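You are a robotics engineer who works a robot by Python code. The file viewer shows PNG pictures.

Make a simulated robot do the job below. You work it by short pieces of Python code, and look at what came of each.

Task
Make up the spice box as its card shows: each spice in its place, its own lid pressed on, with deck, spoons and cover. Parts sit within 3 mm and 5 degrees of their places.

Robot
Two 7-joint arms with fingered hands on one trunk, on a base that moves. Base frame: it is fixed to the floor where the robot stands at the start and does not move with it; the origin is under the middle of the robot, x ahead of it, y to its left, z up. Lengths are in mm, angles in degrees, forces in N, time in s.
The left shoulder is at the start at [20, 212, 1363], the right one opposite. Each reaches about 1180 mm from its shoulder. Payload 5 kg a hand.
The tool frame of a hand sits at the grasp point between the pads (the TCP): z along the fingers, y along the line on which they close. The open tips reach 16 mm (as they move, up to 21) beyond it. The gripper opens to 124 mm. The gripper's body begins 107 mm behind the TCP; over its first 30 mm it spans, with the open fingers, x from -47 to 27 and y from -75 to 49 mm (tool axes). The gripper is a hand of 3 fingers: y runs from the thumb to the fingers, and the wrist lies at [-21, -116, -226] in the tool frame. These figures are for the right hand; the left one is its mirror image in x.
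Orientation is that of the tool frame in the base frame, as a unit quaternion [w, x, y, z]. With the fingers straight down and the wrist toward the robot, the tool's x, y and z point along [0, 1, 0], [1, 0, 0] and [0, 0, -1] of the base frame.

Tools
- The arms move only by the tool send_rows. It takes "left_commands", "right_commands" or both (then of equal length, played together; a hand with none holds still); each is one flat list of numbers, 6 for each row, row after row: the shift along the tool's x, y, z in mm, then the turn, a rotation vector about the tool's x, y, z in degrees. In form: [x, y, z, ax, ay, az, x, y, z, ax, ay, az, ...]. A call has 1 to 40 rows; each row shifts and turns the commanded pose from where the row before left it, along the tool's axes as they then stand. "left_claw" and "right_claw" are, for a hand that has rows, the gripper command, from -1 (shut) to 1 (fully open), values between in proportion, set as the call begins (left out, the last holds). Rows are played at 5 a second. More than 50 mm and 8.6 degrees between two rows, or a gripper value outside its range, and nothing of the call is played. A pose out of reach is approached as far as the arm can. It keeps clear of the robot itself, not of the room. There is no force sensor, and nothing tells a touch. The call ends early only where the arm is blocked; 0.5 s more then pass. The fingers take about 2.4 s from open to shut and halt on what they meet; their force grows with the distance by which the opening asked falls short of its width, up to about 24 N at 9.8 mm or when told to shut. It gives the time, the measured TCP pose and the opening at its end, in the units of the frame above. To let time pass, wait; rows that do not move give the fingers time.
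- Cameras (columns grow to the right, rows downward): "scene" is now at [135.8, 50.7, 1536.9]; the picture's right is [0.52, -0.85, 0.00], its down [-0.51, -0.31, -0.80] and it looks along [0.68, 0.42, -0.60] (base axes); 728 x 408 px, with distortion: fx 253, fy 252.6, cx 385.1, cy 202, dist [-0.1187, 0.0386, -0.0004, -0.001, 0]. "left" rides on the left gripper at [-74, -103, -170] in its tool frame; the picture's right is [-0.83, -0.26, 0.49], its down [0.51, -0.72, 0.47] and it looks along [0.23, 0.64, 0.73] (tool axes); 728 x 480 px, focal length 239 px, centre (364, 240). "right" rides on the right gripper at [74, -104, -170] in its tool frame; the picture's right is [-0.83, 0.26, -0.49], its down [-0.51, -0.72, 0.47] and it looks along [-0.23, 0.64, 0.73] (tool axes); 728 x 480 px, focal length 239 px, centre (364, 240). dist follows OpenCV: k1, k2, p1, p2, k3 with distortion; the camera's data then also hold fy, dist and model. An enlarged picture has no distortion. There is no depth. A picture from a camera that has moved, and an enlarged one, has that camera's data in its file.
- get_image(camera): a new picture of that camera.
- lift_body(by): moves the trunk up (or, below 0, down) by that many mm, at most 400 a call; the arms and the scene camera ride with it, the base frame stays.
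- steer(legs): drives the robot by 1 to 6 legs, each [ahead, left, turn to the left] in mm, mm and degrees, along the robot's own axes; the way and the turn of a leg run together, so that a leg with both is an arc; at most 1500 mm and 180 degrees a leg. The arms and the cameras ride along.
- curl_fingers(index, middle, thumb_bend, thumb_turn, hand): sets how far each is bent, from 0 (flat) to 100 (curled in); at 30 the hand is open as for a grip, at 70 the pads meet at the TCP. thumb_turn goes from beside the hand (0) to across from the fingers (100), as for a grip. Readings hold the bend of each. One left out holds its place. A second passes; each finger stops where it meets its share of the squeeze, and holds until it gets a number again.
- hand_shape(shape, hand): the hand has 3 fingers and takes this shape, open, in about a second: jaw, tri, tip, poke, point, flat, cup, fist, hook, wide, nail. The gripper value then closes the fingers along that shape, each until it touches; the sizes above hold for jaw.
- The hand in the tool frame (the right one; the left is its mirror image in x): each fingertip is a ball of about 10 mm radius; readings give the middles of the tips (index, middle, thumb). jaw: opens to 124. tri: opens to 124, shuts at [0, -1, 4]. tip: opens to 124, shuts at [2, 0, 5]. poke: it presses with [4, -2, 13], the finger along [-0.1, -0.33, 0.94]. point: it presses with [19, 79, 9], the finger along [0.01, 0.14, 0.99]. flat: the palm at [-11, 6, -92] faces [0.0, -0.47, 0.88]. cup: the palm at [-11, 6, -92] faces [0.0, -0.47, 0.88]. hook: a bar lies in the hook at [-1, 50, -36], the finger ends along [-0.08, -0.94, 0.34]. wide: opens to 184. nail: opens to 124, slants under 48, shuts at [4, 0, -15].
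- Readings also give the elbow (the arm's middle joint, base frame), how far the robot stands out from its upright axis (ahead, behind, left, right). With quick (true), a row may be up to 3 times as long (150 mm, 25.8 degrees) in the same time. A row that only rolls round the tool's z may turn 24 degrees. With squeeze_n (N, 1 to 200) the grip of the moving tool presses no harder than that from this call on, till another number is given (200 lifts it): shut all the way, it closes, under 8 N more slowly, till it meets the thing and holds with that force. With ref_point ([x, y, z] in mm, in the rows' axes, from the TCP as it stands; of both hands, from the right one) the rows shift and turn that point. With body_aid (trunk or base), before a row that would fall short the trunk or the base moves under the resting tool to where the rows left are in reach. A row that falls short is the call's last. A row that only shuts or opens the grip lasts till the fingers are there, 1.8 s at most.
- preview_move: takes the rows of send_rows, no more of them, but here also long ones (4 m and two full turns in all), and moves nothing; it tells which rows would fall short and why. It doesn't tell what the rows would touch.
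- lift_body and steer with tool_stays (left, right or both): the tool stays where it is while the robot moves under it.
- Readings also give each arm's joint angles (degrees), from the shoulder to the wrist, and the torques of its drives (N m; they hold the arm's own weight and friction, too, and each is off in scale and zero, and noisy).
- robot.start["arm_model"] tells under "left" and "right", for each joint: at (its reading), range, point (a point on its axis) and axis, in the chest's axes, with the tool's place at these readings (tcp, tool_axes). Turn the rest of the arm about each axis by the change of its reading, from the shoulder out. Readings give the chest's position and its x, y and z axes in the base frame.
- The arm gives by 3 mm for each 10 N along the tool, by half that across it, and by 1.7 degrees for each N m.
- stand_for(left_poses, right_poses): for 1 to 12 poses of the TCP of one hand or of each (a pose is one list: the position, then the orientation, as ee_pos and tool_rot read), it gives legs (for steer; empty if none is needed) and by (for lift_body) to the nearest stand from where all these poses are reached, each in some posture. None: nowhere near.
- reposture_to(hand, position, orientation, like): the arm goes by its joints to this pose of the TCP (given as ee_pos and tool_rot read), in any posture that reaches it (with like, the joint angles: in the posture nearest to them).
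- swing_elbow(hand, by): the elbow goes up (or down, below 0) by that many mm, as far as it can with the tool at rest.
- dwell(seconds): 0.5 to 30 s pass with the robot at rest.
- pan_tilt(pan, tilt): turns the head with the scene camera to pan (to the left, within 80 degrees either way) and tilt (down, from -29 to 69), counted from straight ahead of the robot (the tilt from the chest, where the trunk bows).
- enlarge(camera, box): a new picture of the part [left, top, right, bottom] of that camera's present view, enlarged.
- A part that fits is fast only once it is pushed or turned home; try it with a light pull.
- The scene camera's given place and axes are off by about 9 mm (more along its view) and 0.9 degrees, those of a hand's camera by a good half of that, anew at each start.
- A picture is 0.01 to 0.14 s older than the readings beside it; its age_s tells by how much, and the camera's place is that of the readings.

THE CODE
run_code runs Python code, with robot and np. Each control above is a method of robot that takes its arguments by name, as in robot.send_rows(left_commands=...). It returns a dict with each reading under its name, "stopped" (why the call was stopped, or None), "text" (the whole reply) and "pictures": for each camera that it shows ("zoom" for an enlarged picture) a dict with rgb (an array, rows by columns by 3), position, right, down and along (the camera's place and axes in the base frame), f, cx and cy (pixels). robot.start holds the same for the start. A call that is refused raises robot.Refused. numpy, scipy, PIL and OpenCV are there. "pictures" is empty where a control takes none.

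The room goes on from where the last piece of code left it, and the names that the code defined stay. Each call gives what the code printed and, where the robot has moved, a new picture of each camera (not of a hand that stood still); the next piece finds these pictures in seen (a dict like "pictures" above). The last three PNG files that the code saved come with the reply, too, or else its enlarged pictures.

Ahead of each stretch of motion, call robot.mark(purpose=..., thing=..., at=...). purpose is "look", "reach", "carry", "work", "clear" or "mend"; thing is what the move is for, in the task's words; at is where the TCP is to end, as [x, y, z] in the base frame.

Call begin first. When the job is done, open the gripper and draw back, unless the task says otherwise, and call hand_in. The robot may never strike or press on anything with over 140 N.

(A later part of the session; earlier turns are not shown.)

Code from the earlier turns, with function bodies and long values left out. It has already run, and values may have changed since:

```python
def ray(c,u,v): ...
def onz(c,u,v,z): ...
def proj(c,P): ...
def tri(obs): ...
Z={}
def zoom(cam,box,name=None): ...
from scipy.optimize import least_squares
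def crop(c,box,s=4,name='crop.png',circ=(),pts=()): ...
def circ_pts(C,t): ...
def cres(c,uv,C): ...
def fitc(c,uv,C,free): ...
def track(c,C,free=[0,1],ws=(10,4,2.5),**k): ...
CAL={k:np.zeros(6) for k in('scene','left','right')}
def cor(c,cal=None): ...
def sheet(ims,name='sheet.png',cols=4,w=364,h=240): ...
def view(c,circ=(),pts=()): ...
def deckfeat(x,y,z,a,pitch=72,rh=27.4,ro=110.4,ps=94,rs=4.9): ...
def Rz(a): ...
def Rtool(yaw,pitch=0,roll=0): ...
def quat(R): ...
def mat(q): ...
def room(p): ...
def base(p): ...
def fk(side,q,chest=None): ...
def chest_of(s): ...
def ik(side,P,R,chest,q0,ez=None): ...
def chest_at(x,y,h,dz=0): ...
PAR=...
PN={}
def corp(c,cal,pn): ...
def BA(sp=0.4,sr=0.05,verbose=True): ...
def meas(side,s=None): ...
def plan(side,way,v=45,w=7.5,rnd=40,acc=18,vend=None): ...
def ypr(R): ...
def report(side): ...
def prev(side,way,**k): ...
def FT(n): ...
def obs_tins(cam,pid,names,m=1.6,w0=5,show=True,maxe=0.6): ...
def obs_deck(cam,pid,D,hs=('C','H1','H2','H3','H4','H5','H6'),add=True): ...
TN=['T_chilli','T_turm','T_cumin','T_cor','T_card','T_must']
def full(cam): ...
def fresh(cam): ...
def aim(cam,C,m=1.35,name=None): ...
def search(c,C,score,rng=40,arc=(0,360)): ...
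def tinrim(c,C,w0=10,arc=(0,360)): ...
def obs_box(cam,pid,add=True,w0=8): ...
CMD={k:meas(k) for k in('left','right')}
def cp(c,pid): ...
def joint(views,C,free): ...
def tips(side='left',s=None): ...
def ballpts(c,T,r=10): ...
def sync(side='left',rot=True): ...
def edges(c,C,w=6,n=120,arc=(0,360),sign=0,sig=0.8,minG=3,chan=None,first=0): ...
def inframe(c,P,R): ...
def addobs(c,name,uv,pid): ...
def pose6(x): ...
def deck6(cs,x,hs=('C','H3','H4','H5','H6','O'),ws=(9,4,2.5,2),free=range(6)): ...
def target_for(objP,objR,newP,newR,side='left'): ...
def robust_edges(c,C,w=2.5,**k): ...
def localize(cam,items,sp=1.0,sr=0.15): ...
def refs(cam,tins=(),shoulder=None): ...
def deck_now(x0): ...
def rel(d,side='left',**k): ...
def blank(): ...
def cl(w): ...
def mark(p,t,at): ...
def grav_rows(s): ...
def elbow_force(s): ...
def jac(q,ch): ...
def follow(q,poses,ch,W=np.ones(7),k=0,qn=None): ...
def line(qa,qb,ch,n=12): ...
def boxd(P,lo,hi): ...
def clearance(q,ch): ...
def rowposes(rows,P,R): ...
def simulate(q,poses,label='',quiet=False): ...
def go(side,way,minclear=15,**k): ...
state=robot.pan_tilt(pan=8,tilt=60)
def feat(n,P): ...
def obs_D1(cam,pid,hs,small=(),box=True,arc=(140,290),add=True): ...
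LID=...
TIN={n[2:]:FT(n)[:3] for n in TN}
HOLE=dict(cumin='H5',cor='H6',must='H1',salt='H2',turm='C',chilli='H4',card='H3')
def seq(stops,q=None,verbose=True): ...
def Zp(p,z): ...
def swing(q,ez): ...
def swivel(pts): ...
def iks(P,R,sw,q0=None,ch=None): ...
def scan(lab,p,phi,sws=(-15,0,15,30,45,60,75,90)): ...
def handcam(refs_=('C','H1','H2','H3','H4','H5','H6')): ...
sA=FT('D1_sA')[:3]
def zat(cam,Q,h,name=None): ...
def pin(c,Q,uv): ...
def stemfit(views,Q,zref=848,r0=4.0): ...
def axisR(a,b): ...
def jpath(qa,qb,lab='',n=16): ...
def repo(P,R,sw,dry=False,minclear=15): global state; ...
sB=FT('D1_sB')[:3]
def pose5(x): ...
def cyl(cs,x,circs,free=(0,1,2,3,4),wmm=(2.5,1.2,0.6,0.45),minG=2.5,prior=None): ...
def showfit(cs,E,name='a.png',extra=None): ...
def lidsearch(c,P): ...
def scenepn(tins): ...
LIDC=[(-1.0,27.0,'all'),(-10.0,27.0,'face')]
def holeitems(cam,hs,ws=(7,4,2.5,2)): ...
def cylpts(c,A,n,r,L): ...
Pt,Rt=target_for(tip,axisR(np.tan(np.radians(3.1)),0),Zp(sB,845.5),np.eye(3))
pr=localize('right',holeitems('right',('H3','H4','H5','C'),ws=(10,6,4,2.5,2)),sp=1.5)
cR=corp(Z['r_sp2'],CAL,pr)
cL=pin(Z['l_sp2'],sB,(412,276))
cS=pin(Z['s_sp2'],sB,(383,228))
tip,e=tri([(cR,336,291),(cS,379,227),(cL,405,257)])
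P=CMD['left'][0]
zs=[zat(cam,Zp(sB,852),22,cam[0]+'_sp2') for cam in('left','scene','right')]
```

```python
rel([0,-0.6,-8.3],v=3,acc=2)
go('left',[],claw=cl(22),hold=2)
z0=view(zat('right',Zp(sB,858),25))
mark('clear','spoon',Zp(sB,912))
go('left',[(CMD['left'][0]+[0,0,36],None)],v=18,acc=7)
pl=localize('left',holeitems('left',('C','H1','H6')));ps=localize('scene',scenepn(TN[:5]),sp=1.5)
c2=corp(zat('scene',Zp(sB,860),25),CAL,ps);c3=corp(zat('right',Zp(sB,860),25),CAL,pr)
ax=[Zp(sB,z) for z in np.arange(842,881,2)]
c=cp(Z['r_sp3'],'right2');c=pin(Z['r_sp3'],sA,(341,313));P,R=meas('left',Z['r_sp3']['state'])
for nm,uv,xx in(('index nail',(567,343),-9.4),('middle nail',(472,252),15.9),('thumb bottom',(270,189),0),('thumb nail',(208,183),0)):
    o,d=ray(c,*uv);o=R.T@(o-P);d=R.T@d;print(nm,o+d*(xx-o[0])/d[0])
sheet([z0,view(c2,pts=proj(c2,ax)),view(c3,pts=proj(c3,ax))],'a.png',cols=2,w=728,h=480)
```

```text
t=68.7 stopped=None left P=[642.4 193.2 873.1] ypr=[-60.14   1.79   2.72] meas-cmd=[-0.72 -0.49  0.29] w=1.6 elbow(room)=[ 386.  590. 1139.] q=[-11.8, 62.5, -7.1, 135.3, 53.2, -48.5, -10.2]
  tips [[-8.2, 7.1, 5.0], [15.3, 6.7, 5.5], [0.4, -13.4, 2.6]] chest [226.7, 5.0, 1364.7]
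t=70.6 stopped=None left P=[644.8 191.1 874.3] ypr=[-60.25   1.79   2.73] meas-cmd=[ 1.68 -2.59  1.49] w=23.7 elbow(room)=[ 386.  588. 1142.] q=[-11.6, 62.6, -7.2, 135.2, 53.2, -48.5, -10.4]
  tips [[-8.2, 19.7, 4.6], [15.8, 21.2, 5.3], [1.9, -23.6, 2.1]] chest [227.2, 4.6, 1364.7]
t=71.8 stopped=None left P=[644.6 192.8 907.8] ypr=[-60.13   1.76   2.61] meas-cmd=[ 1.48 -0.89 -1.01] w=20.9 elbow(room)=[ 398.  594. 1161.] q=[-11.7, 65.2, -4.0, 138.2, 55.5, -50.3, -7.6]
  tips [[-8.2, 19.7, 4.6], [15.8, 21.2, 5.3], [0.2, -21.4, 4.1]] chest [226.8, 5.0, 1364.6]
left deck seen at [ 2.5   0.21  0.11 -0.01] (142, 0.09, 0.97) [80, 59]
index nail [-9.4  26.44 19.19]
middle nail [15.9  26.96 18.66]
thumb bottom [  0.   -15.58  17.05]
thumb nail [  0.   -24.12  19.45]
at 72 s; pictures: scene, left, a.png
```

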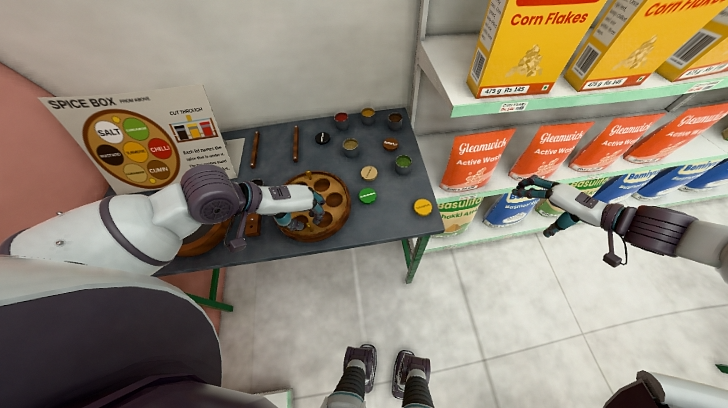

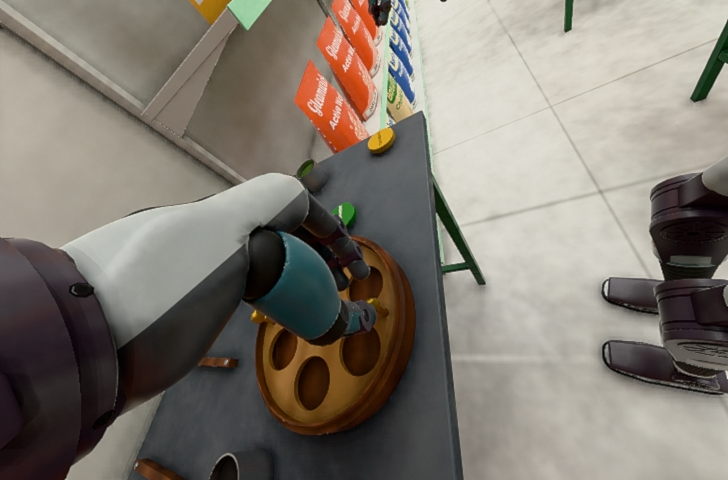

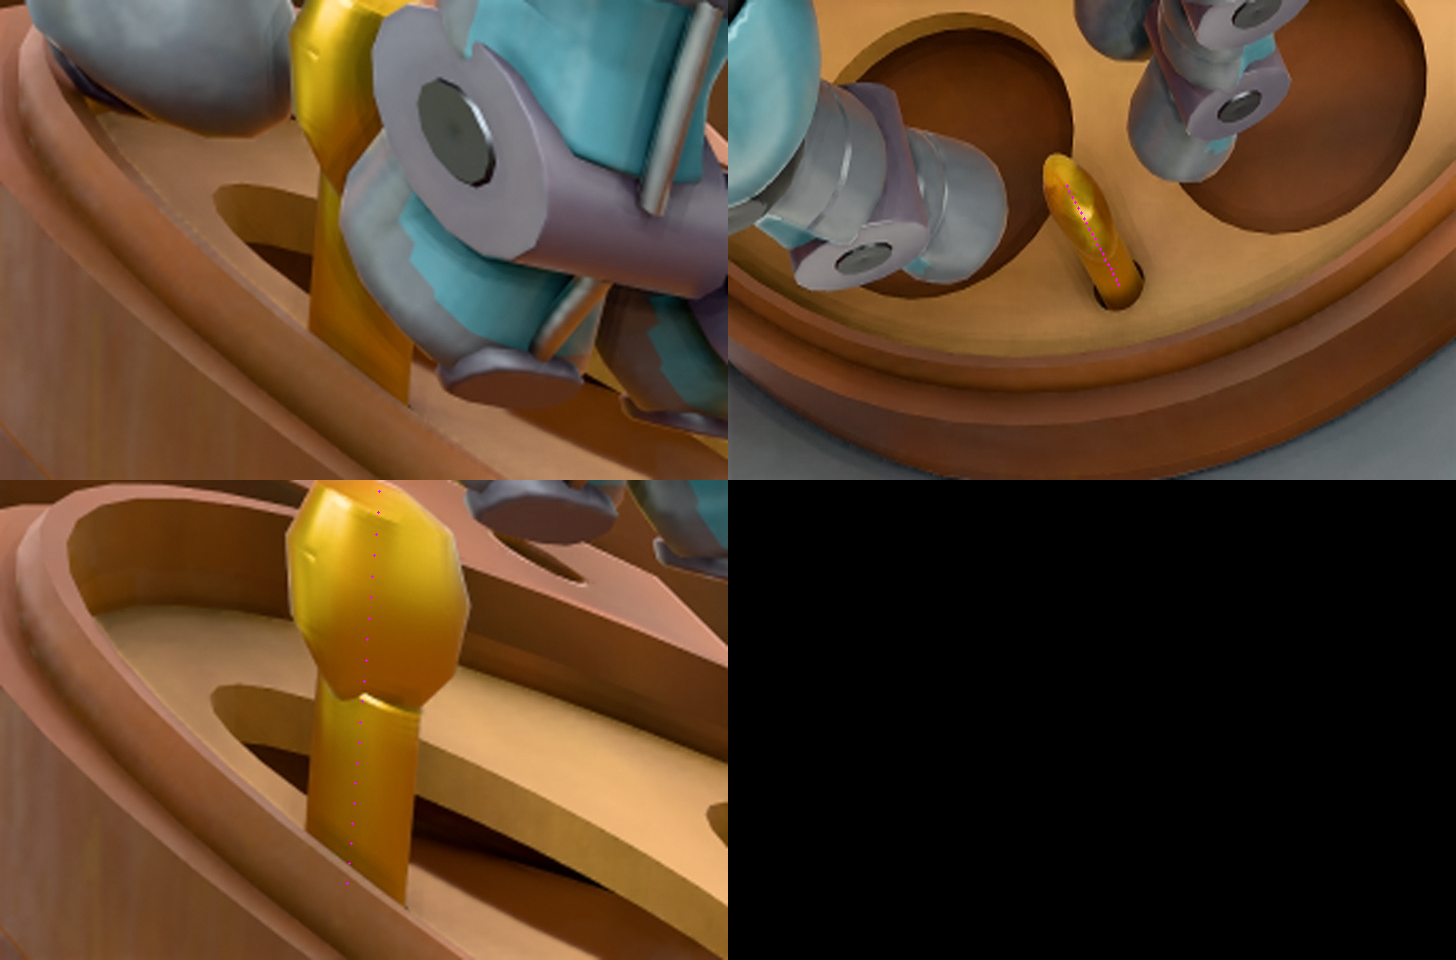

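```python
def H(n): return FT('D1_'+HOLE[n])[:3]
TIN.update({n[2:]:FT(n)[:3] for n in TN})
def cyc(n,pl,pt,ph): return [(n+' lid',Zp(LID[n],850),pl),(n+' tin',Zp(TIN[n],890),pt),(n+' up',Zp(TIN[n],940),pt),(n+' hole',Zp(H(n),925),ph),(n+' down',Zp(H(n),884),ph)]
q=seq(cyc('cumin',-60,-60,-90)+cyc('cor',-60,-60,-40)+cyc('must',-50,-50,-60))
Rl=Rtool(-52);LOFF=np.array([3.4,1.5,0])
Pl=Zp(LID['cumin'],837)-Rl@LOFF
mark('reach','cumin lid',Pl)
go('left',[(Zp(Pl,912)+[-45,30,0],Rl),(Zp(Pl,875),Rl),(Zp(Pl,856),Rl)],claw=cl(70),v=48,vend=8,rnd=30)
```

```text
cumin lid      q [ 45  24 -35  87  45 -66 -12] elbow [ 622  251 1006] near {'hand-table': 38, 'upper-table': 43, 'fore-table': 43} limit j4 9
cumin tin      q [ 57  18 -35  69  48 -66 -19] elbow [ 682  181 1059] near {'hand-Rshelf': 46, 'hand-table': 51, 'hand-back': 57} limit j2 41
cumin up       q [ 59  19 -35  73  49 -70 -17] elbow [ 693  184 1073] near {'hand-Rshelf': 35, 'hand-back': 57} limit j2 41
cumin hole     q [ 11  60 -16 129  77 -66 -34] elbow [ 468  549 1115] near {'hand-Rshelf': 60} limit j4 15
cumin down     q [ 10  58 -18 126  74 -63 -37] elbow [ 458  543 1099] near {} limit j4 16
cor lid        q [ 29  34 -28 109  44 -69  -7] elbow [533 359 981] near {'hand-table': 38, 'upper-table': 52, 'fore-table': 52} limit j4 21
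cor tin        q [ 38  36 -25  97  54 -70 -16] elbow [ 589  357 1019] near {'hand-table': 51, 'upper-table': 52, 'fore-table': 52} limit j4 38
cor up         q [ 41  36 -25 100  55 -75 -14] elbow [ 604  359 1033] near {'upper-table': 67, 'fore-table': 67} limit j6 40
cor hole       q [-15  54   7 140  42 -64  15] elbow [ 341  568 1097] near {'upper-Lshelf': 39, 'fore-Lshelf': 39} limit j4 4
cor down       q [-16  52   4 137  39 -60  13] elbow [ 327  559 1083] near {'upper-Lshelf': 25, 'fore-Lshelf': 25} limit j4 5
must lid       q [ 40  39 -24  85  57 -63 -19] elbow [ 596  382 1041] near {'hand-table': 38, 'upper-Lshelf': 68, 'fore-Lshelf': 68} limit j4 12
must tin       q [-12  67   9 113  76 -48 -20] elbow [ 406  602 1178] near {'hand-table': 44} limit j4 31
must up        q [-15  69  16 116  78 -52 -18] elbow [ 407  610 1198] near {} limit j4 28
must hole      q [-12  69   5 127  70 -51 -12] elbow [ 414  604 1190] near {} limit j4 17
must down      q [-10  66   0 124  68 -49 -15] elbow [ 409  597 1168] near {} limit j4 18
t=74.9 stopped=None left P=[974.3 -42.  857.5] ypr=[-52.19   0.07   0.22] meas-cmd=[-1.04 -0.49  1.5 ] w=67.3 elbow(room)=[ 619.  253. 1011.] q=[45.2, 24.2, -35.6, 87.8, 44.7, -66.6, -11.0]
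  tips [[-7.9, 43.7, 5.0], [16.7, 45.8, 4.7], [0.3, -45.8, 3.5]] chest [224.4, 5.4, 1366.5]
at 75 s; pictures: scene, left
```

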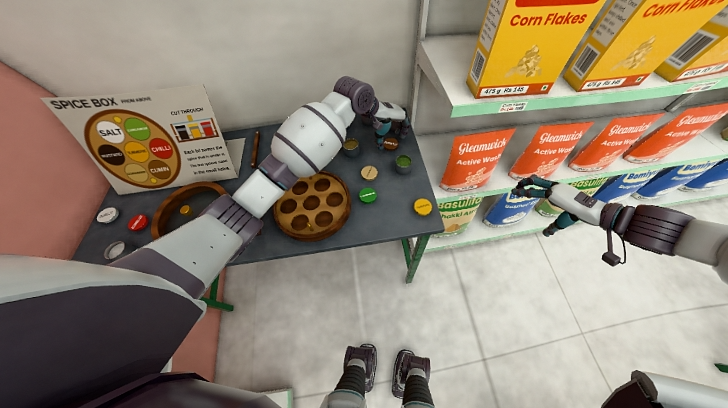

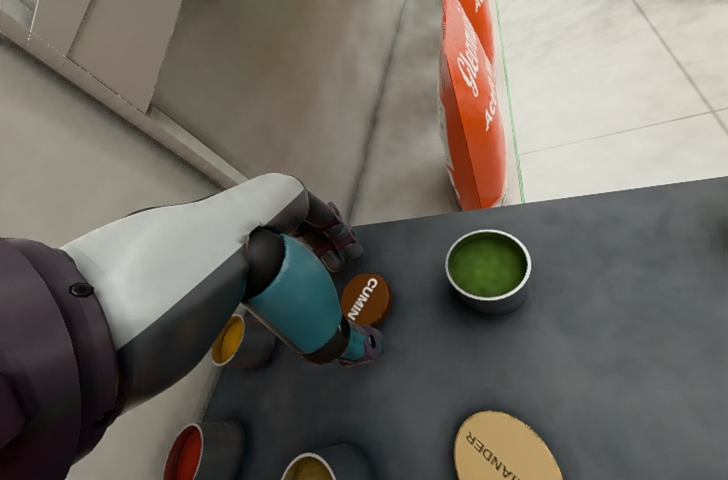

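```python
fresh('left');obs_tins('left','left6',['T_card','T_turm','T_chilli','T_cor'],show=False,maxe=0.5)
BA(sp=0.8,sr=0.12,verbose=False);print(CAL['left'],PN['left6'],PAR['zT'])
def toolpose():
    "tool pose: mean of the reading and of what the hand camera's reading implies"
    P,R=meas('left');c=fresh('left');P2=c['position']-R@CAMOFF;return (P+P2)/2,R
offs=[]
for k,c in Z.items():
    if c['cam']=='left' and 'state' in c: P,R=meas('left',c['state']);offs.append(tuple(R.T@(c['position']-P)))
offs=np.array(sorted(set(offs)));CAMOFF=offs.mean(0);print(CAMOFF,offs.std(0),len(offs))
c=cor(aim('left',[*LID['cumin'],27],1.8));x,E,s=cyl([c],[*LID['cumin'],0,0],LIDC,free=(0,1,2));print(x,s)
def intool(c,Q):
    P,R=meas('left');return R.T@(np.array(Q)-c['position'])+R.T@(c['position']-fresh('left')['position'])+CAMOFF
print('lid in tool',intool(c,x[:3]))
i0=showfit([c],E,None)[0]
P,R=meas('left');pr=localize('right',holeitems('right',('H3','H4','H5','C'),ws=(10,6,4,2.5,2))+[(c_,FT('T_card'),tinrim(cor(c_),FT('T_card'),w0=6)[1]) for c_ in[aim('right',FT('T_card'),2)]],sp=1.5)
cR=corp(zat('right',P+[0,0,-5],62,'r_side'),CAL,pr)
grid=[P+R@[-8,y,z] for y in range(-70,71,10) for z in(-20,-10,0,10,20)]
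i1=view(cR,pts=list(proj(cR,grid))+ballpts(cR,tips()));i0.save('z0.png');crop(cR,(100,60,628,420),3,'z1.png',pts=list(proj(cR,grid))+ballpts(cR,tips()))
```

```text
left T_card [ 0.8  -0.03  0.77 -0.19] 120 0.19 True
left T_turm [-0.05 -0.84 -0.19 -0.1 ] 86 0.15 True
left T_chilli [-0.92 -1.79  0.5  -0.23] 79 0.16 True
T_cor out
[ 4.03 -1.29 -5.4  -0.02  0.2  -0.2 ] [ 0.27  0.13 -0.91  0.01 -0.06  0.02] 862.4929915800773
[ -73.8  -102.85 -170.93] [0.94 0.85 0.61] 8
[979.99 -41.59 830.76   0.     0.  ] (136, 0.03, 0.95)
lid in tool [ 4.44  2.6  25.44]
right deck seen at [0.31 1.96 1.39 0.  ] (251, 0.17, 0.95) [80, 43, 43, 80]
at 75 s; pictures: z0.png, z1.png
```

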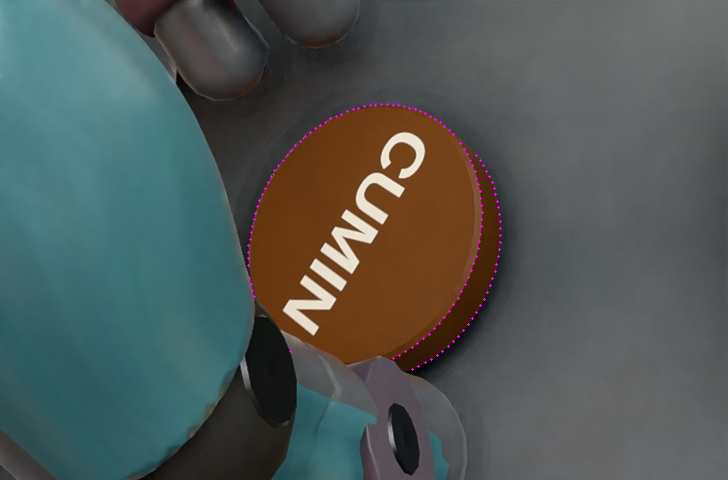

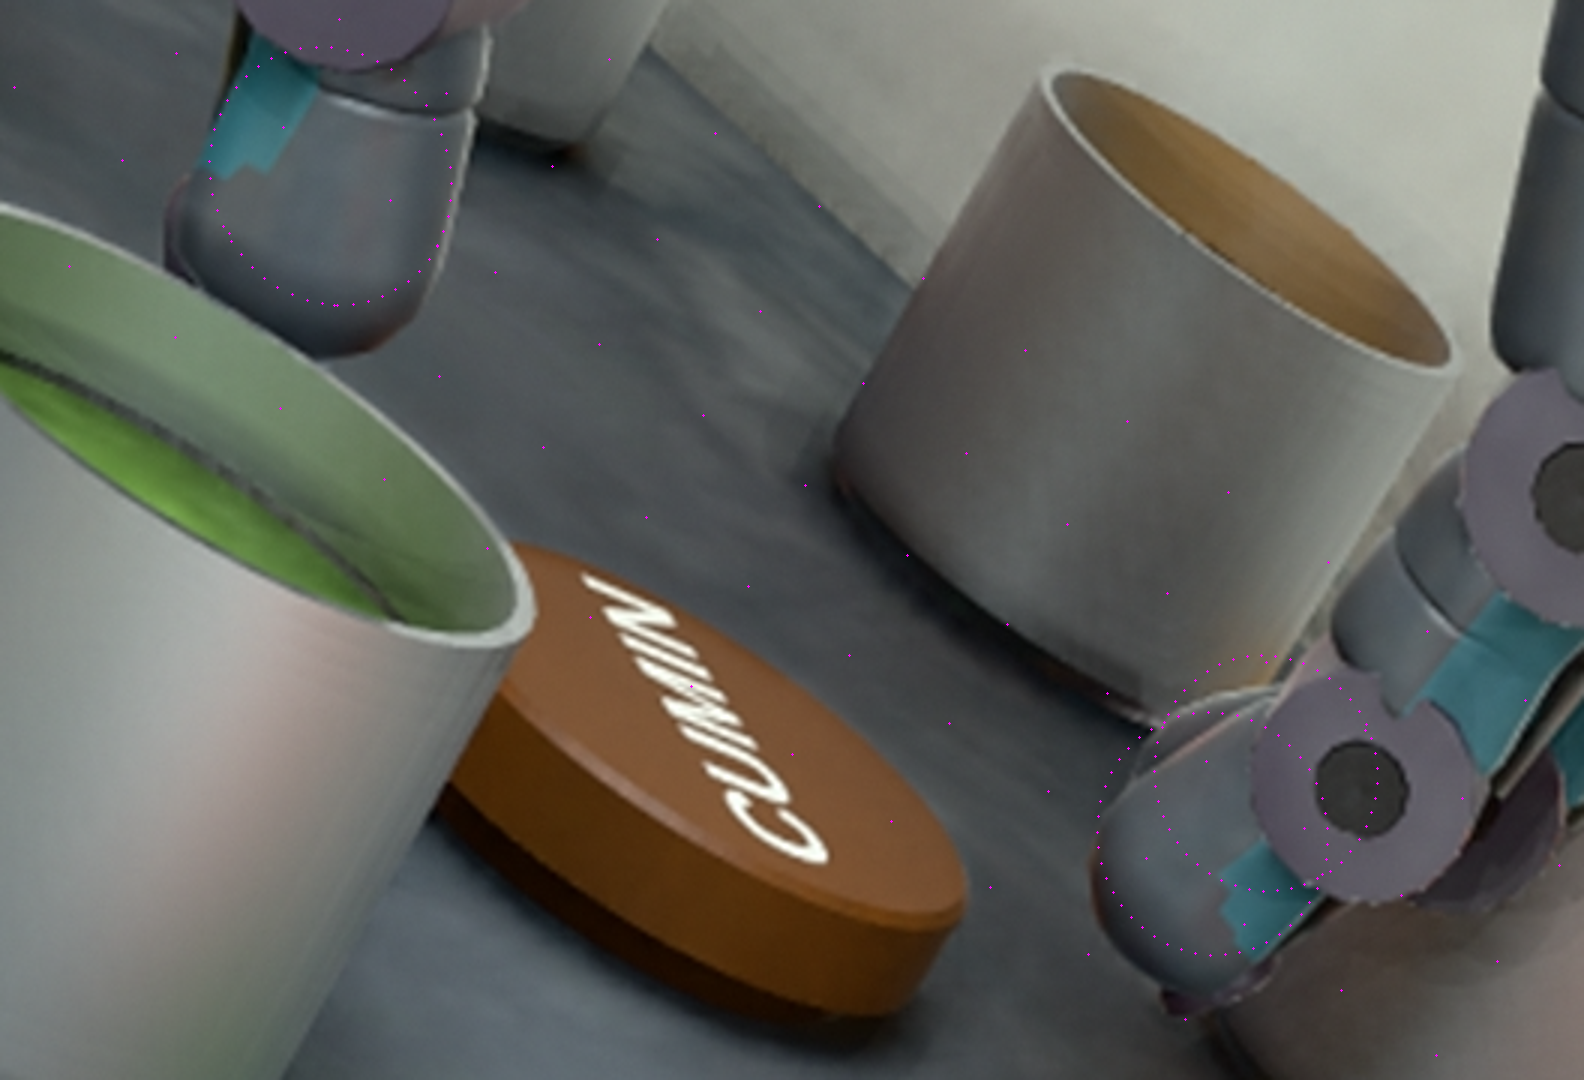

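```python
def lid_tool(guess_tool,free=(0,1,2,3,4),show=None):
    "pose of the lid from the hand camera; returns base pose, and place and lean in the tool frame"
    P,R=toolpose();Q=P+R@np.array(guess_tool,float)
    c=cor(aim('left',[*Q,27],1.7));x,E,s=cyl([c],[*Q,0,0],LIDC,free=free,wmm=(4,2.5,1.2,.6,.45))
    t=intool(c,x[:3]);print('lid',x,s,'in tool',t)
    im=showfit([c],E,None)[0]
    if show: im.save(show)
    return x,t,im
d=meas('left')[1]@(np.array([4.44,2.6,25.44])-[3.9,1.5,5.2])
go('left',[(CMD['left'][0]+d,None)],v=9,acc=5,vend=2.5)
x,t,im=lid_tool([3.9,1.5,5.2],free=(0,1,2),show='z0.png')
```

```text
t=76.3 stopped=None left P=[977.7 -42.7 837. ] ypr=[-52.08   0.07   0.22] meas-cmd=[ 1.18 -0.68  1.24] w=67.4 elbow(room)=[ 616.  249. 1004.] q=[44.6, 23.7, -35.9, 85.6, 44.5, -64.5, -12.2]
  tips [[-7.9, 43.7, 5.0], [16.7, 45.8, 4.7], [0.3, -45.8, 3.5]] chest [224.2, 5.3, 1366.6]
lid [981.02 -38.99 831.55   0.     0.  ] (120, 0.04, 1.0) in tool [3.4  0.42 4.25]
at 76 s; pictures: scene, left, z0.png
```

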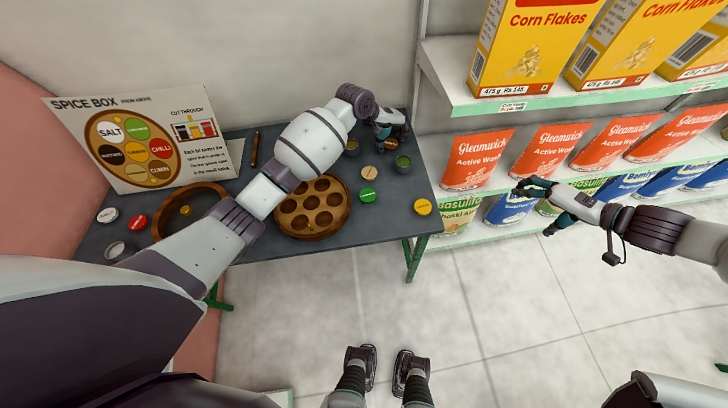

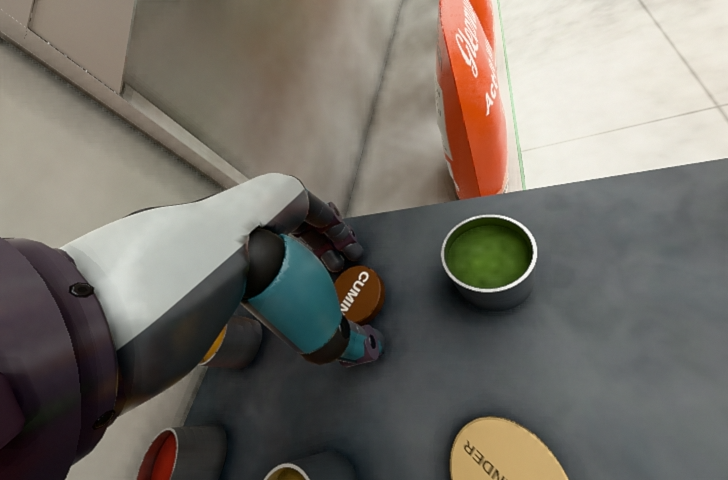

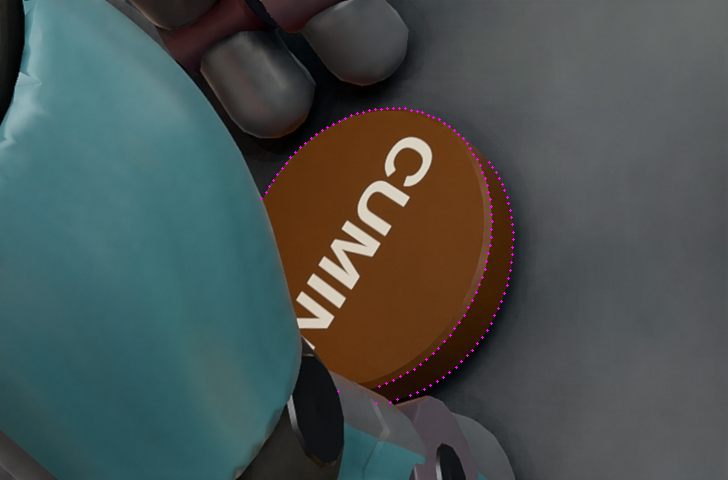

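```python
go('left',[],claw=-1,hold=1,squeeze=20)
x,t,i0=lid_tool([3.9,1.5,4.3])
TIN.update({n[2:]:FT(n)[:3] for n in TN});T=TIN['cumin']
Pt=Zp(T,885)-Rl@t
mark('carry','cumin lid',Zp(Pt,877))
P=CMD['left'][0]
go('left',[(P+[0,0,30],None),(Zp(0.5*(P+Pt),Pt[2]+10),Rl),(Pt+[0,0,6],Rl),(Pt,Rl)],v=28,acc=8,vend=5,rnd=20)
x,t,i1=lid_tool(t)
cs=[cor(aim(cam,[*Zp(T,872),27],1.9,cam[0]+'_lt')) for cam in('left','scene','right')]
sheet([i0,view(cs[0],circ=[[*T,26]]),view(cs[1],circ=[[*T,26]]),view(cs[2],circ=[[*T,26]])],'a.png',cols=2,w=728,h=480)
```

```text
t=77.0 stopped=None left P=[977.3 -42.6 837.3] ypr=[-52.08  -0.03   0.25] meas-cmd=[ 0.78 -0.58  1.54] w=57.2 elbow(room)=[ 618.  247. 1005.] q=[44.6, 23.7, -35.9, 85.7, 44.5, -64.7, -12.1]
  tips [[-8.0, 37.7, 5.9], [16.2, 37.3, 5.9], [-0.6, -39.9, 4.4]] chest [224.0, 5.5, 1366.5]
lid [979.86 -40.83 831.9    0.     0.  ] (110, 0.02, 0.95) in tool [3.12 1.18 4.45]
t=79.2 stopped=None left P=[1076.   -62.4  888.6] ypr=[-52.08  -0.07   0.15] meas-cmd=[ 0.36 -0.04 -0.85] w=44.6 elbow(room)=[ 680.  180. 1061.] q=[56.7, 17.9, -35.5, 69.2, 48.3, -65.5, -19.0]
  tips [[-8.1, 31.6, 5.5], [15.1, 30.9, 5.4], [0.3, -34.6, 3.2]] chest [224.4, 5.5, 1366.5]
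lid [1078.02  -58.94  883.33    0.      0.  ] (94, 0.08, 0.93) in tool [3.84 1.23 5.61]
at 79 s; pictures: scene, left, a.png
```

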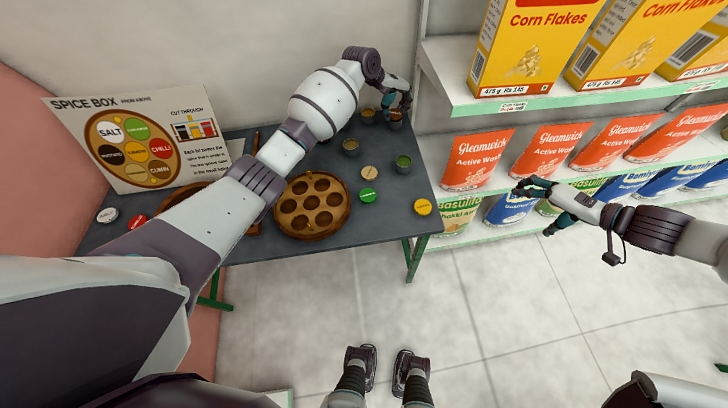

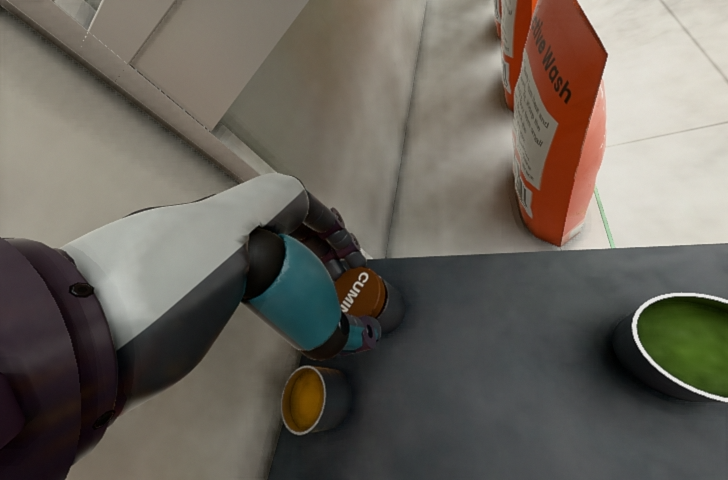

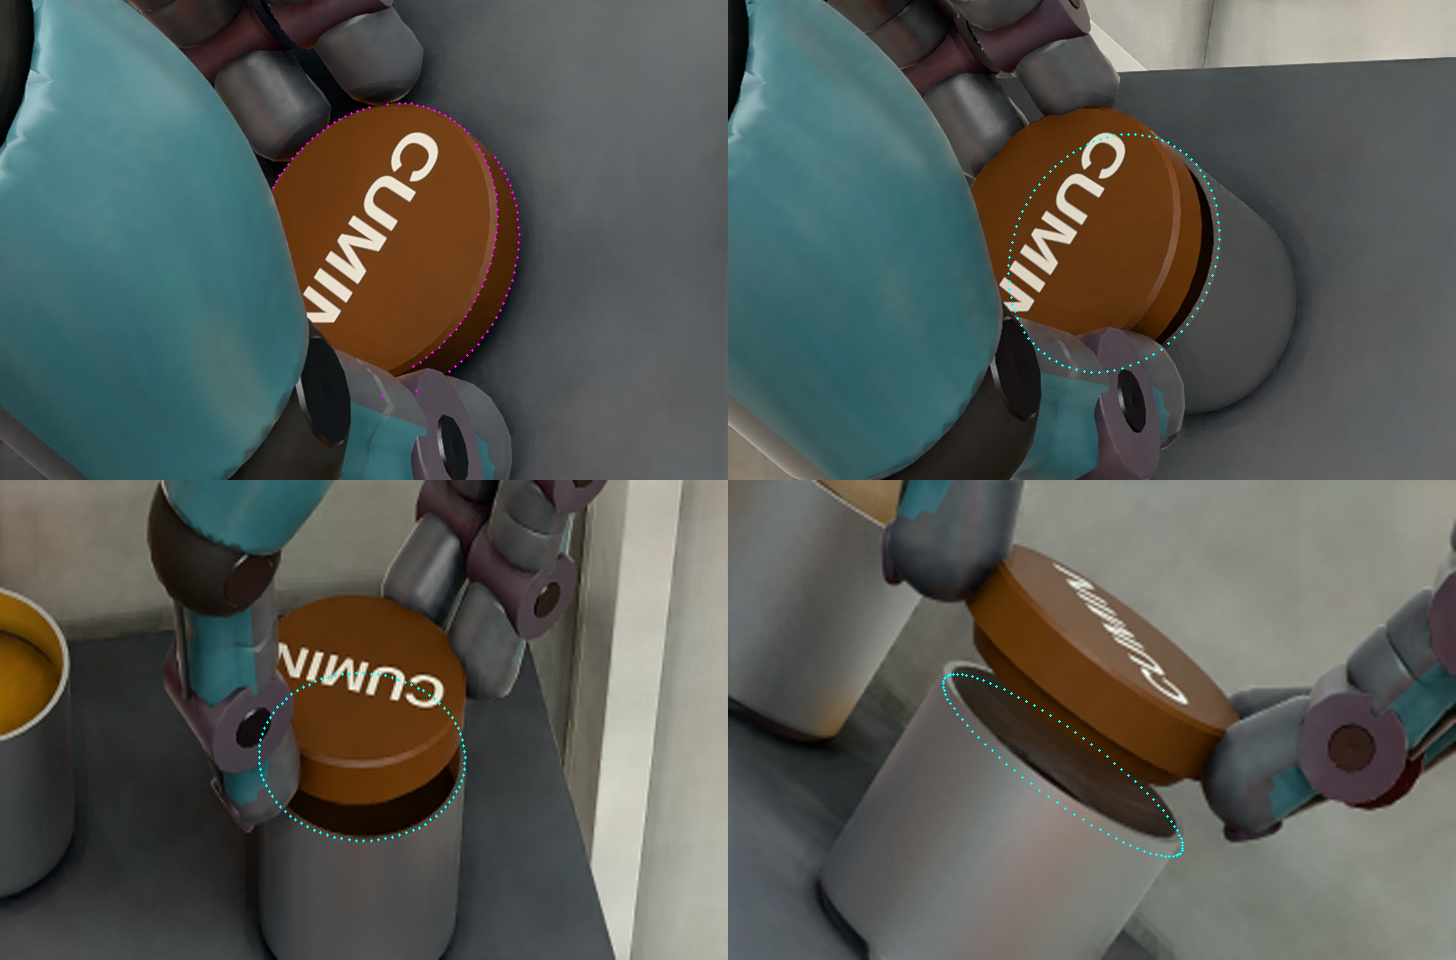

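```python
def axisR(a,b):
    n=np.array([a,b,1.]);n/=np.linalg.norm(n);v=np.cross([0,0,1],n);K=np.array([[0,-v[2],v[1]],[v[2],0,-v[0]],[-v[1],v[0],0]])
    return np.eye(3)+K+K@K/(1+n[2])
TINC=[(0,24.4,'face',-1),(-43.1,26.0,'face')]
def ontin(c,T):
    "shift camera c so that the tin appears at T"
    x,E,s=cyl([c],[*T,0,0],TINC,free=(0,1,2),wmm=(3,1.5,.7,.45),prior=[1,1,1,1,1],minG=2)
    d=dict(c);d['position']=c['position']+T-x[:3];return d,E,x[:3]-T,s
def lid_on_tin(T,x0,cams=('left','scene','right'),name='a.png'):
    cs=[];Es=[]
    for i,cam in enumerate(cams):
        c,E,d,s=ontin(cor(aim(cam,[*Zp(T,858),27],2.3)),T);print(' ',cam,'tin seen off',d,s);cs.append(c);Es+=[(i,*e[1:]) for e in E]
    x,E,s=cyl(cs,x0,LIDC,wmm=(4,2.5,1.2,.6,.45));print('lid - tin',x[:3]-T,'lean',x[3:],s)
    for cam,c in zip(cams,cs):
        y,_,s=cyl([c],x,LIDC,wmm=(1,.6,.45));print('   alone',cam,y[:3]-T,y[3:],s)
    showfit(cs,E+Es,name);return x
x=lid_on_tin(T,[*Zp(T,883.5),0,0])
```

```text
left tin seen off [ 0.49  0.21 -1.68] (71, 0.03, 0.93)
  scene tin seen off [ 2.11 -0.41 -2.24] (99, 0.05, 0.98)
  right tin seen off [2.56 2.99 1.07] (88, 0.05, 0.97)
lid - tin [-1.23  2.24 22.46] lean [ 0.37 -0.47] (320, 0.07, 0.92)
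   alone left [-2.13  2.57 23.87] [ 0.93 -0.03] (92, 0.04, 0.91)
   alone scene [-6.54  2.88 26.98] [ 0.9  -0.44] (115, 0.06, 0.86)
   alone right [-7.96 -1.99 24.36] [-0.01 -0.79] (124, 0.04, 1.0)
at 79 s; pictures: a.png
```

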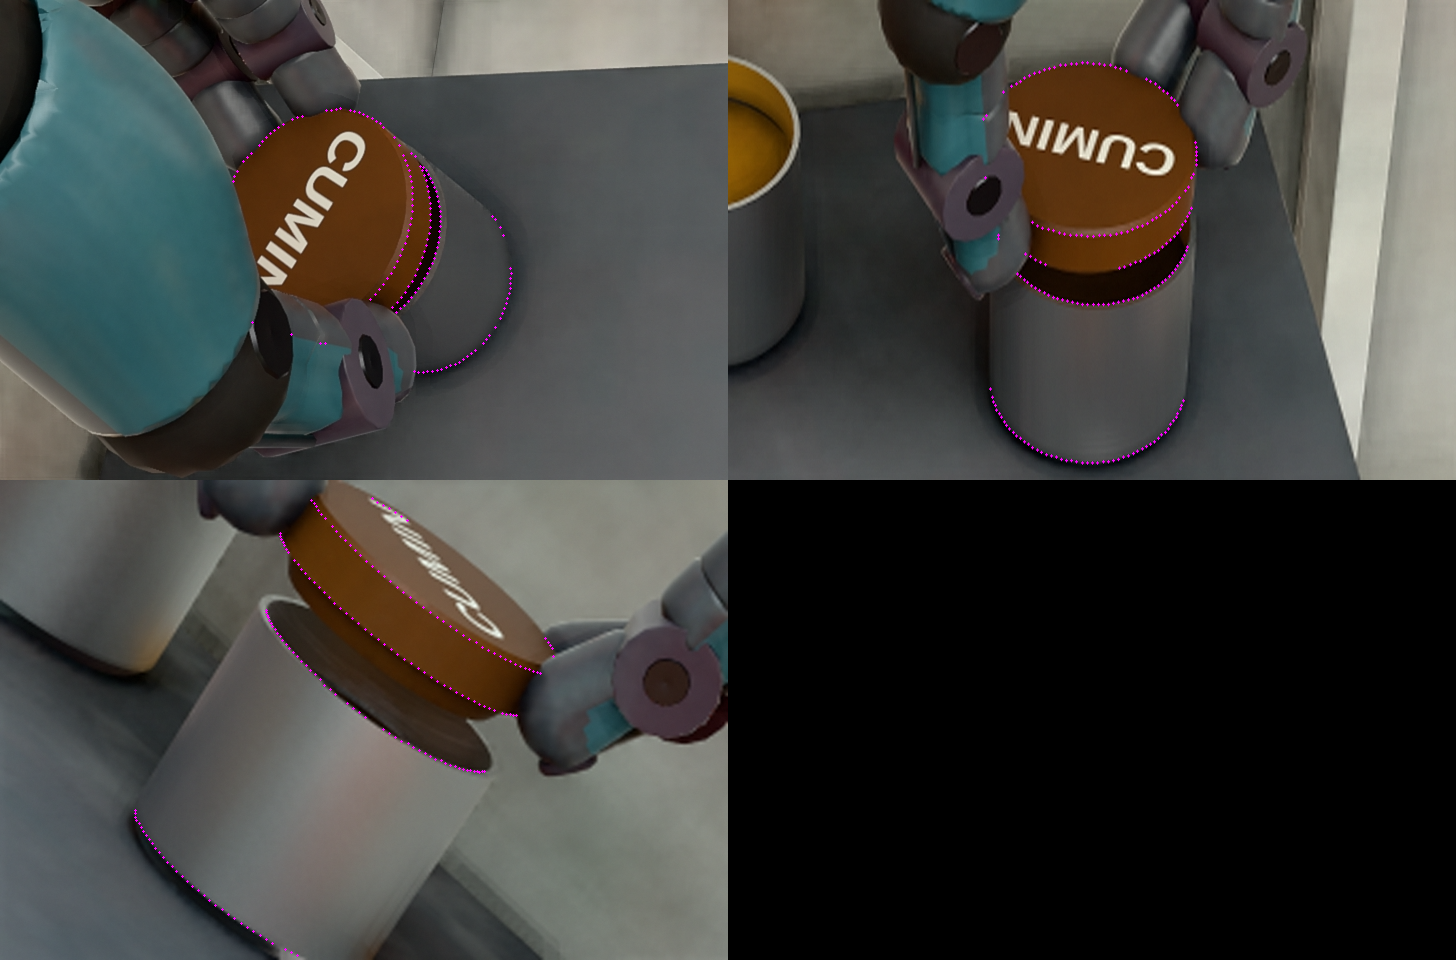

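```python
raw=[cor(aim(cam,[*Zp(T,860),27],2.3)) for cam in('left','scene','right')]
cs=[];EE=[]
for i,c in enumerate(raw):
    d,E,_,_=ontin(c,T);cs.append(d);EE+=[(i,'t',e[1][2],e[2],e[3]) for e in E]
x,E,s=cyl(cs,x,LIDC,wmm=(1.2,.6,.45));EE+=[(e[0],'l',e[1][2],e[2],e[3]) for e in E]
def g(p):
    y=p[:5];rl,ri,zb,rb=p[5:9];out=[]
    for i,kind,z,uv,k in EE:
        if len(uv)==0: continue
        c=dict(raw[i]);c['position']=c['position']+p[9+3*i:12+3*i]
        if kind=='l': out.append(cres(inframe(c,*pose5(y)),uv,[0,0,z,rl])/k/0.08)
        else: out.append(cres(c,uv,[T[0],T[1],T[2]+(0 if z==0 else zb),ri if z==0 else rb])/k/0.08)
    return np.concatenate(out+[p[9:]/0.7,[(rb-26)/0.1]])
s=least_squares(g,[*x,27,24.4,-43.1,26]+[0]*9,loss='soft_l1');print(s.x[:3]-T,s.x[3:5],s.x[5:9],s.x[9:].reshape(3,3))
```

```text
[-1.27  2.27 22.41] [ 0.48 -0.47] [ 26.88  24.26 -42.97  25.75] [[ 0.56 -0.48  0.  ]
 [ 1.81  0.07 -1.16]
 [-0.37 -1.61 -1.62]]
at 79 s; pictures: 416_zoom.png, 417_zoom.png, 418_zoom.png
```

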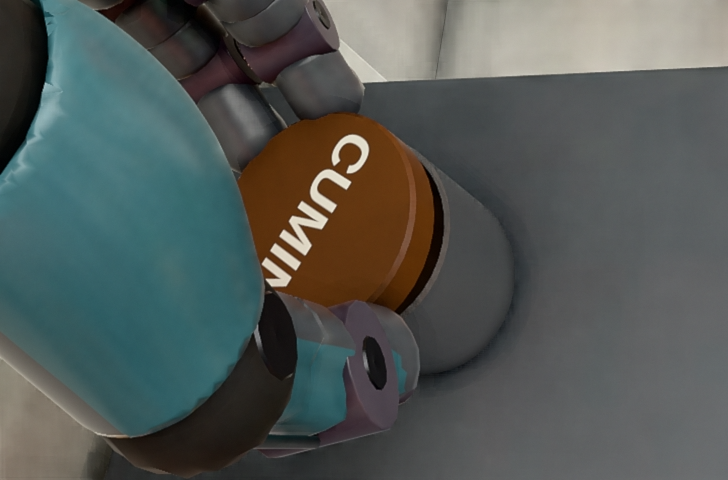

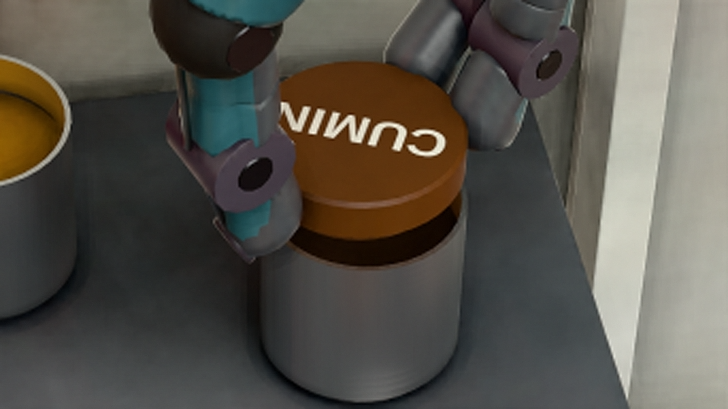

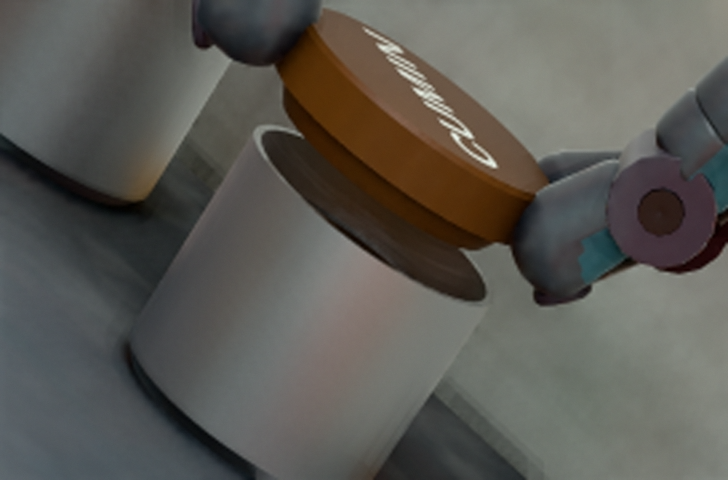

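```python
LIDC=[(-1.0,26.92,'all'),(-10.0,26.92,'face')];TINC=[(0,24.3,'face',-1),(-43.0,25.8,'face')]
x=np.array([*(T+[-1.27,2.27,22.4]),0.45,-0.47])
mark('work','cumin lid',Zp(T,876))
Pt,Rt=target_for(*pose5(x),T+[0,0,17.5],np.eye(3))
go('left',[(Pt,Rt)],v=3,acc=1.5,w=0.6)
x=lid_on_tin(T,[*(T+[0,0,17.5]),0,0])
```

```text
t=80.3 stopped=None left P=[1075.6  -65.7  883.4] ypr=[-52.19   0.47  -0.04] meas-cmd=[-1.29 -1.1  -1.16] w=44.6 elbow(room)=[ 678.  179. 1059.] q=[56.6, 17.5, -35.5, 68.4, 48.5, -64.7, -19.5]
  tips [[-8.1, 31.6, 5.5], [15.1, 30.9, 5.4], [0.3, -34.6, 3.2]] chest [224.4, 5.3, 1366.5]
  left tin seen off [ 0.54  0.94 -1.81] (65, 0.04, 0.86)
  scene tin seen off [-0.29 -0.27 -0.16] (88, 0.05, 0.99)
  right tin seen off [3.35 3.23 0.52] (83, 0.05, 0.94)
lid - tin [-0.23 -1.36 17.51] lean [0.48 0.3 ] (306, 0.05, 0.92)
   alone left [-1.03 -0.99 18.85] [ 0.83 -0.18] (86, 0.04, 0.93)
   alone scene [-6.83 -0.59 23.12] [0.97 0.05] (116, 0.06, 0.93)
   alone right [-7.86 -6.03 19.83] [-0.13 -0.28] (129, 0.04, 0.97)
at 80 s; pictures: scene, left, a.png
```

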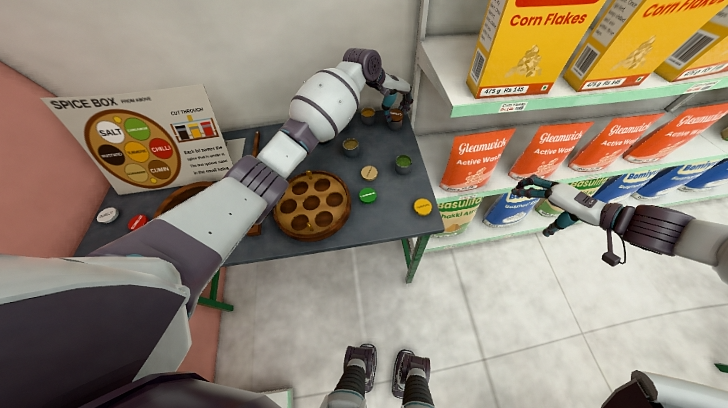

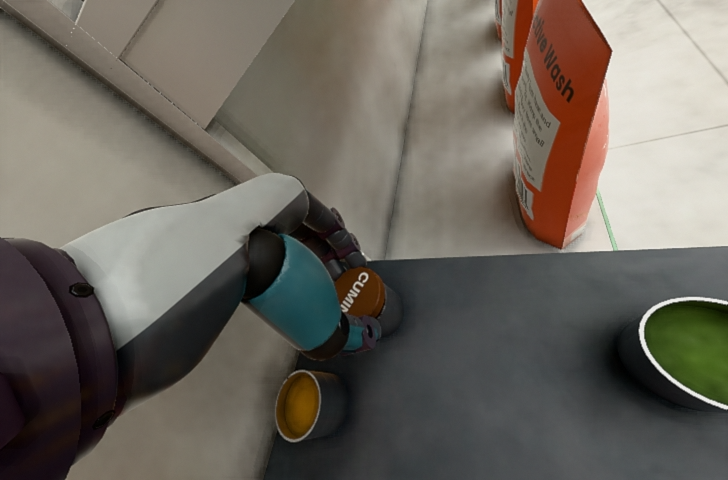

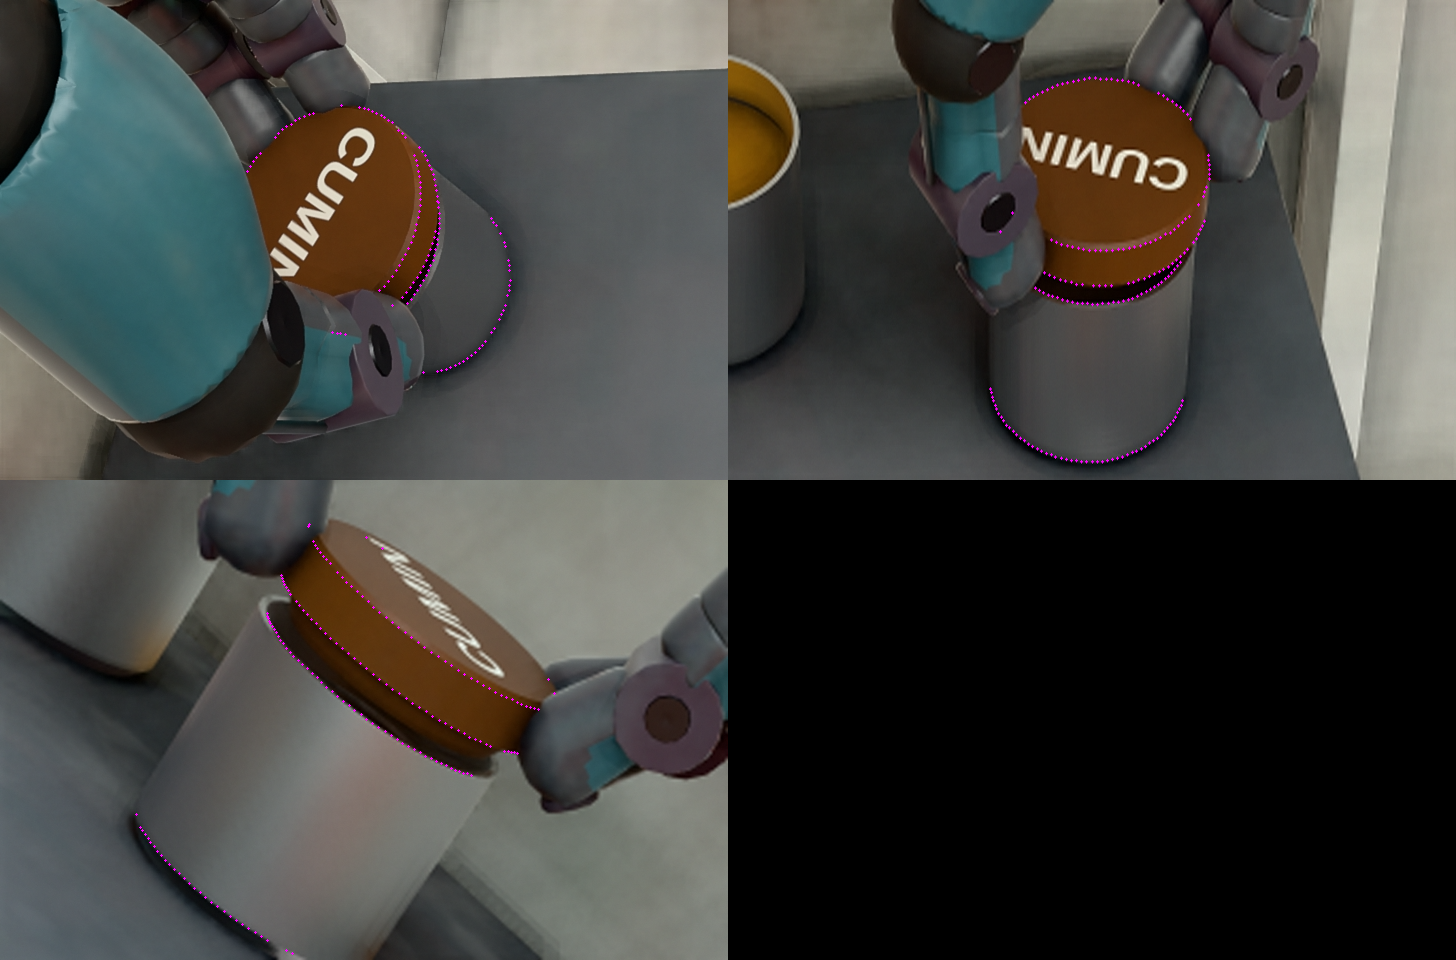

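```python
P=CMD['left'][0]
go('left',[(P+[0.2,0.9,-1.2],None),(P+[0.2,0.9,-8],None)],v=2.5,acc=1.5,rnd=1)
TINB=[(-43.0,25.8,'face')]
def seat(T,x0,cams=('left','scene','right'),name='a.png',pns=None):
    "lid pose and tin foot from unshifted cameras"
    cs=[cor(aim(cam,[*Zp(T,852),27],2.3)) for cam in cams];Es=[];cs2=[]
    for i,c in enumerate(cs):
        y,E,s=cyl([c],[*T,0,0],TINB,free=(0,1,2),wmm=(4,2,.7,.45),prior=[1,1,1,1,1],minG=2);d=dict(c);d['position']=c['position']+T-y[:3];cs2.append(d);Es+=[(i,*e[1:]) for e in E];print(' ',cams[i],'foot off',y[:3]-T,s)
    x,E,s=cyl(cs2,x0,LIDC,wmm=(3,2,1.2,.6,.45));print('lid - tin',x[:3]-T,'lean',x[3:],s);showfit(cs2,E+Es,name);return x
x=seat(T,[*(T+[0,0,10.5]),0,0]);print(elbow_force(state)[0])
```

```text
t=81.6 stopped=None left P=[1077.8  -64.   877.3] ypr=[-52.08   0.51   0.07] meas-cmd=[ 0.71 -0.3   0.74] w=44.6 elbow(room)=[ 679.  175. 1054.] q=[56.5, 17.3, -35.5, 67.6, 48.5, -64.0, -20.1]
  tips [[-8.1, 31.6, 5.5], [15.1, 30.9, 5.4], [0.3, -34.6, 3.2]] chest [224.1, 5.4, 1366.6]
  left foot off [ 2.73 -0.46  0.05] (32, 0.04, 0.97)
  scene foot off [ 1.71 -0.95 -0.24] (53, 0.02, 0.98)
  right foot off [ 0.22 -0.26  2.36] (51, 0.01, 1.0)
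lid - tin [-0.28  0.1  11.41] lean [-0.45 -0.67] (308, 0.08, 0.91)
[-1.08 -0.78 -1.49 -0.04]
at 82 s; pictures: scene, left, a.png
```

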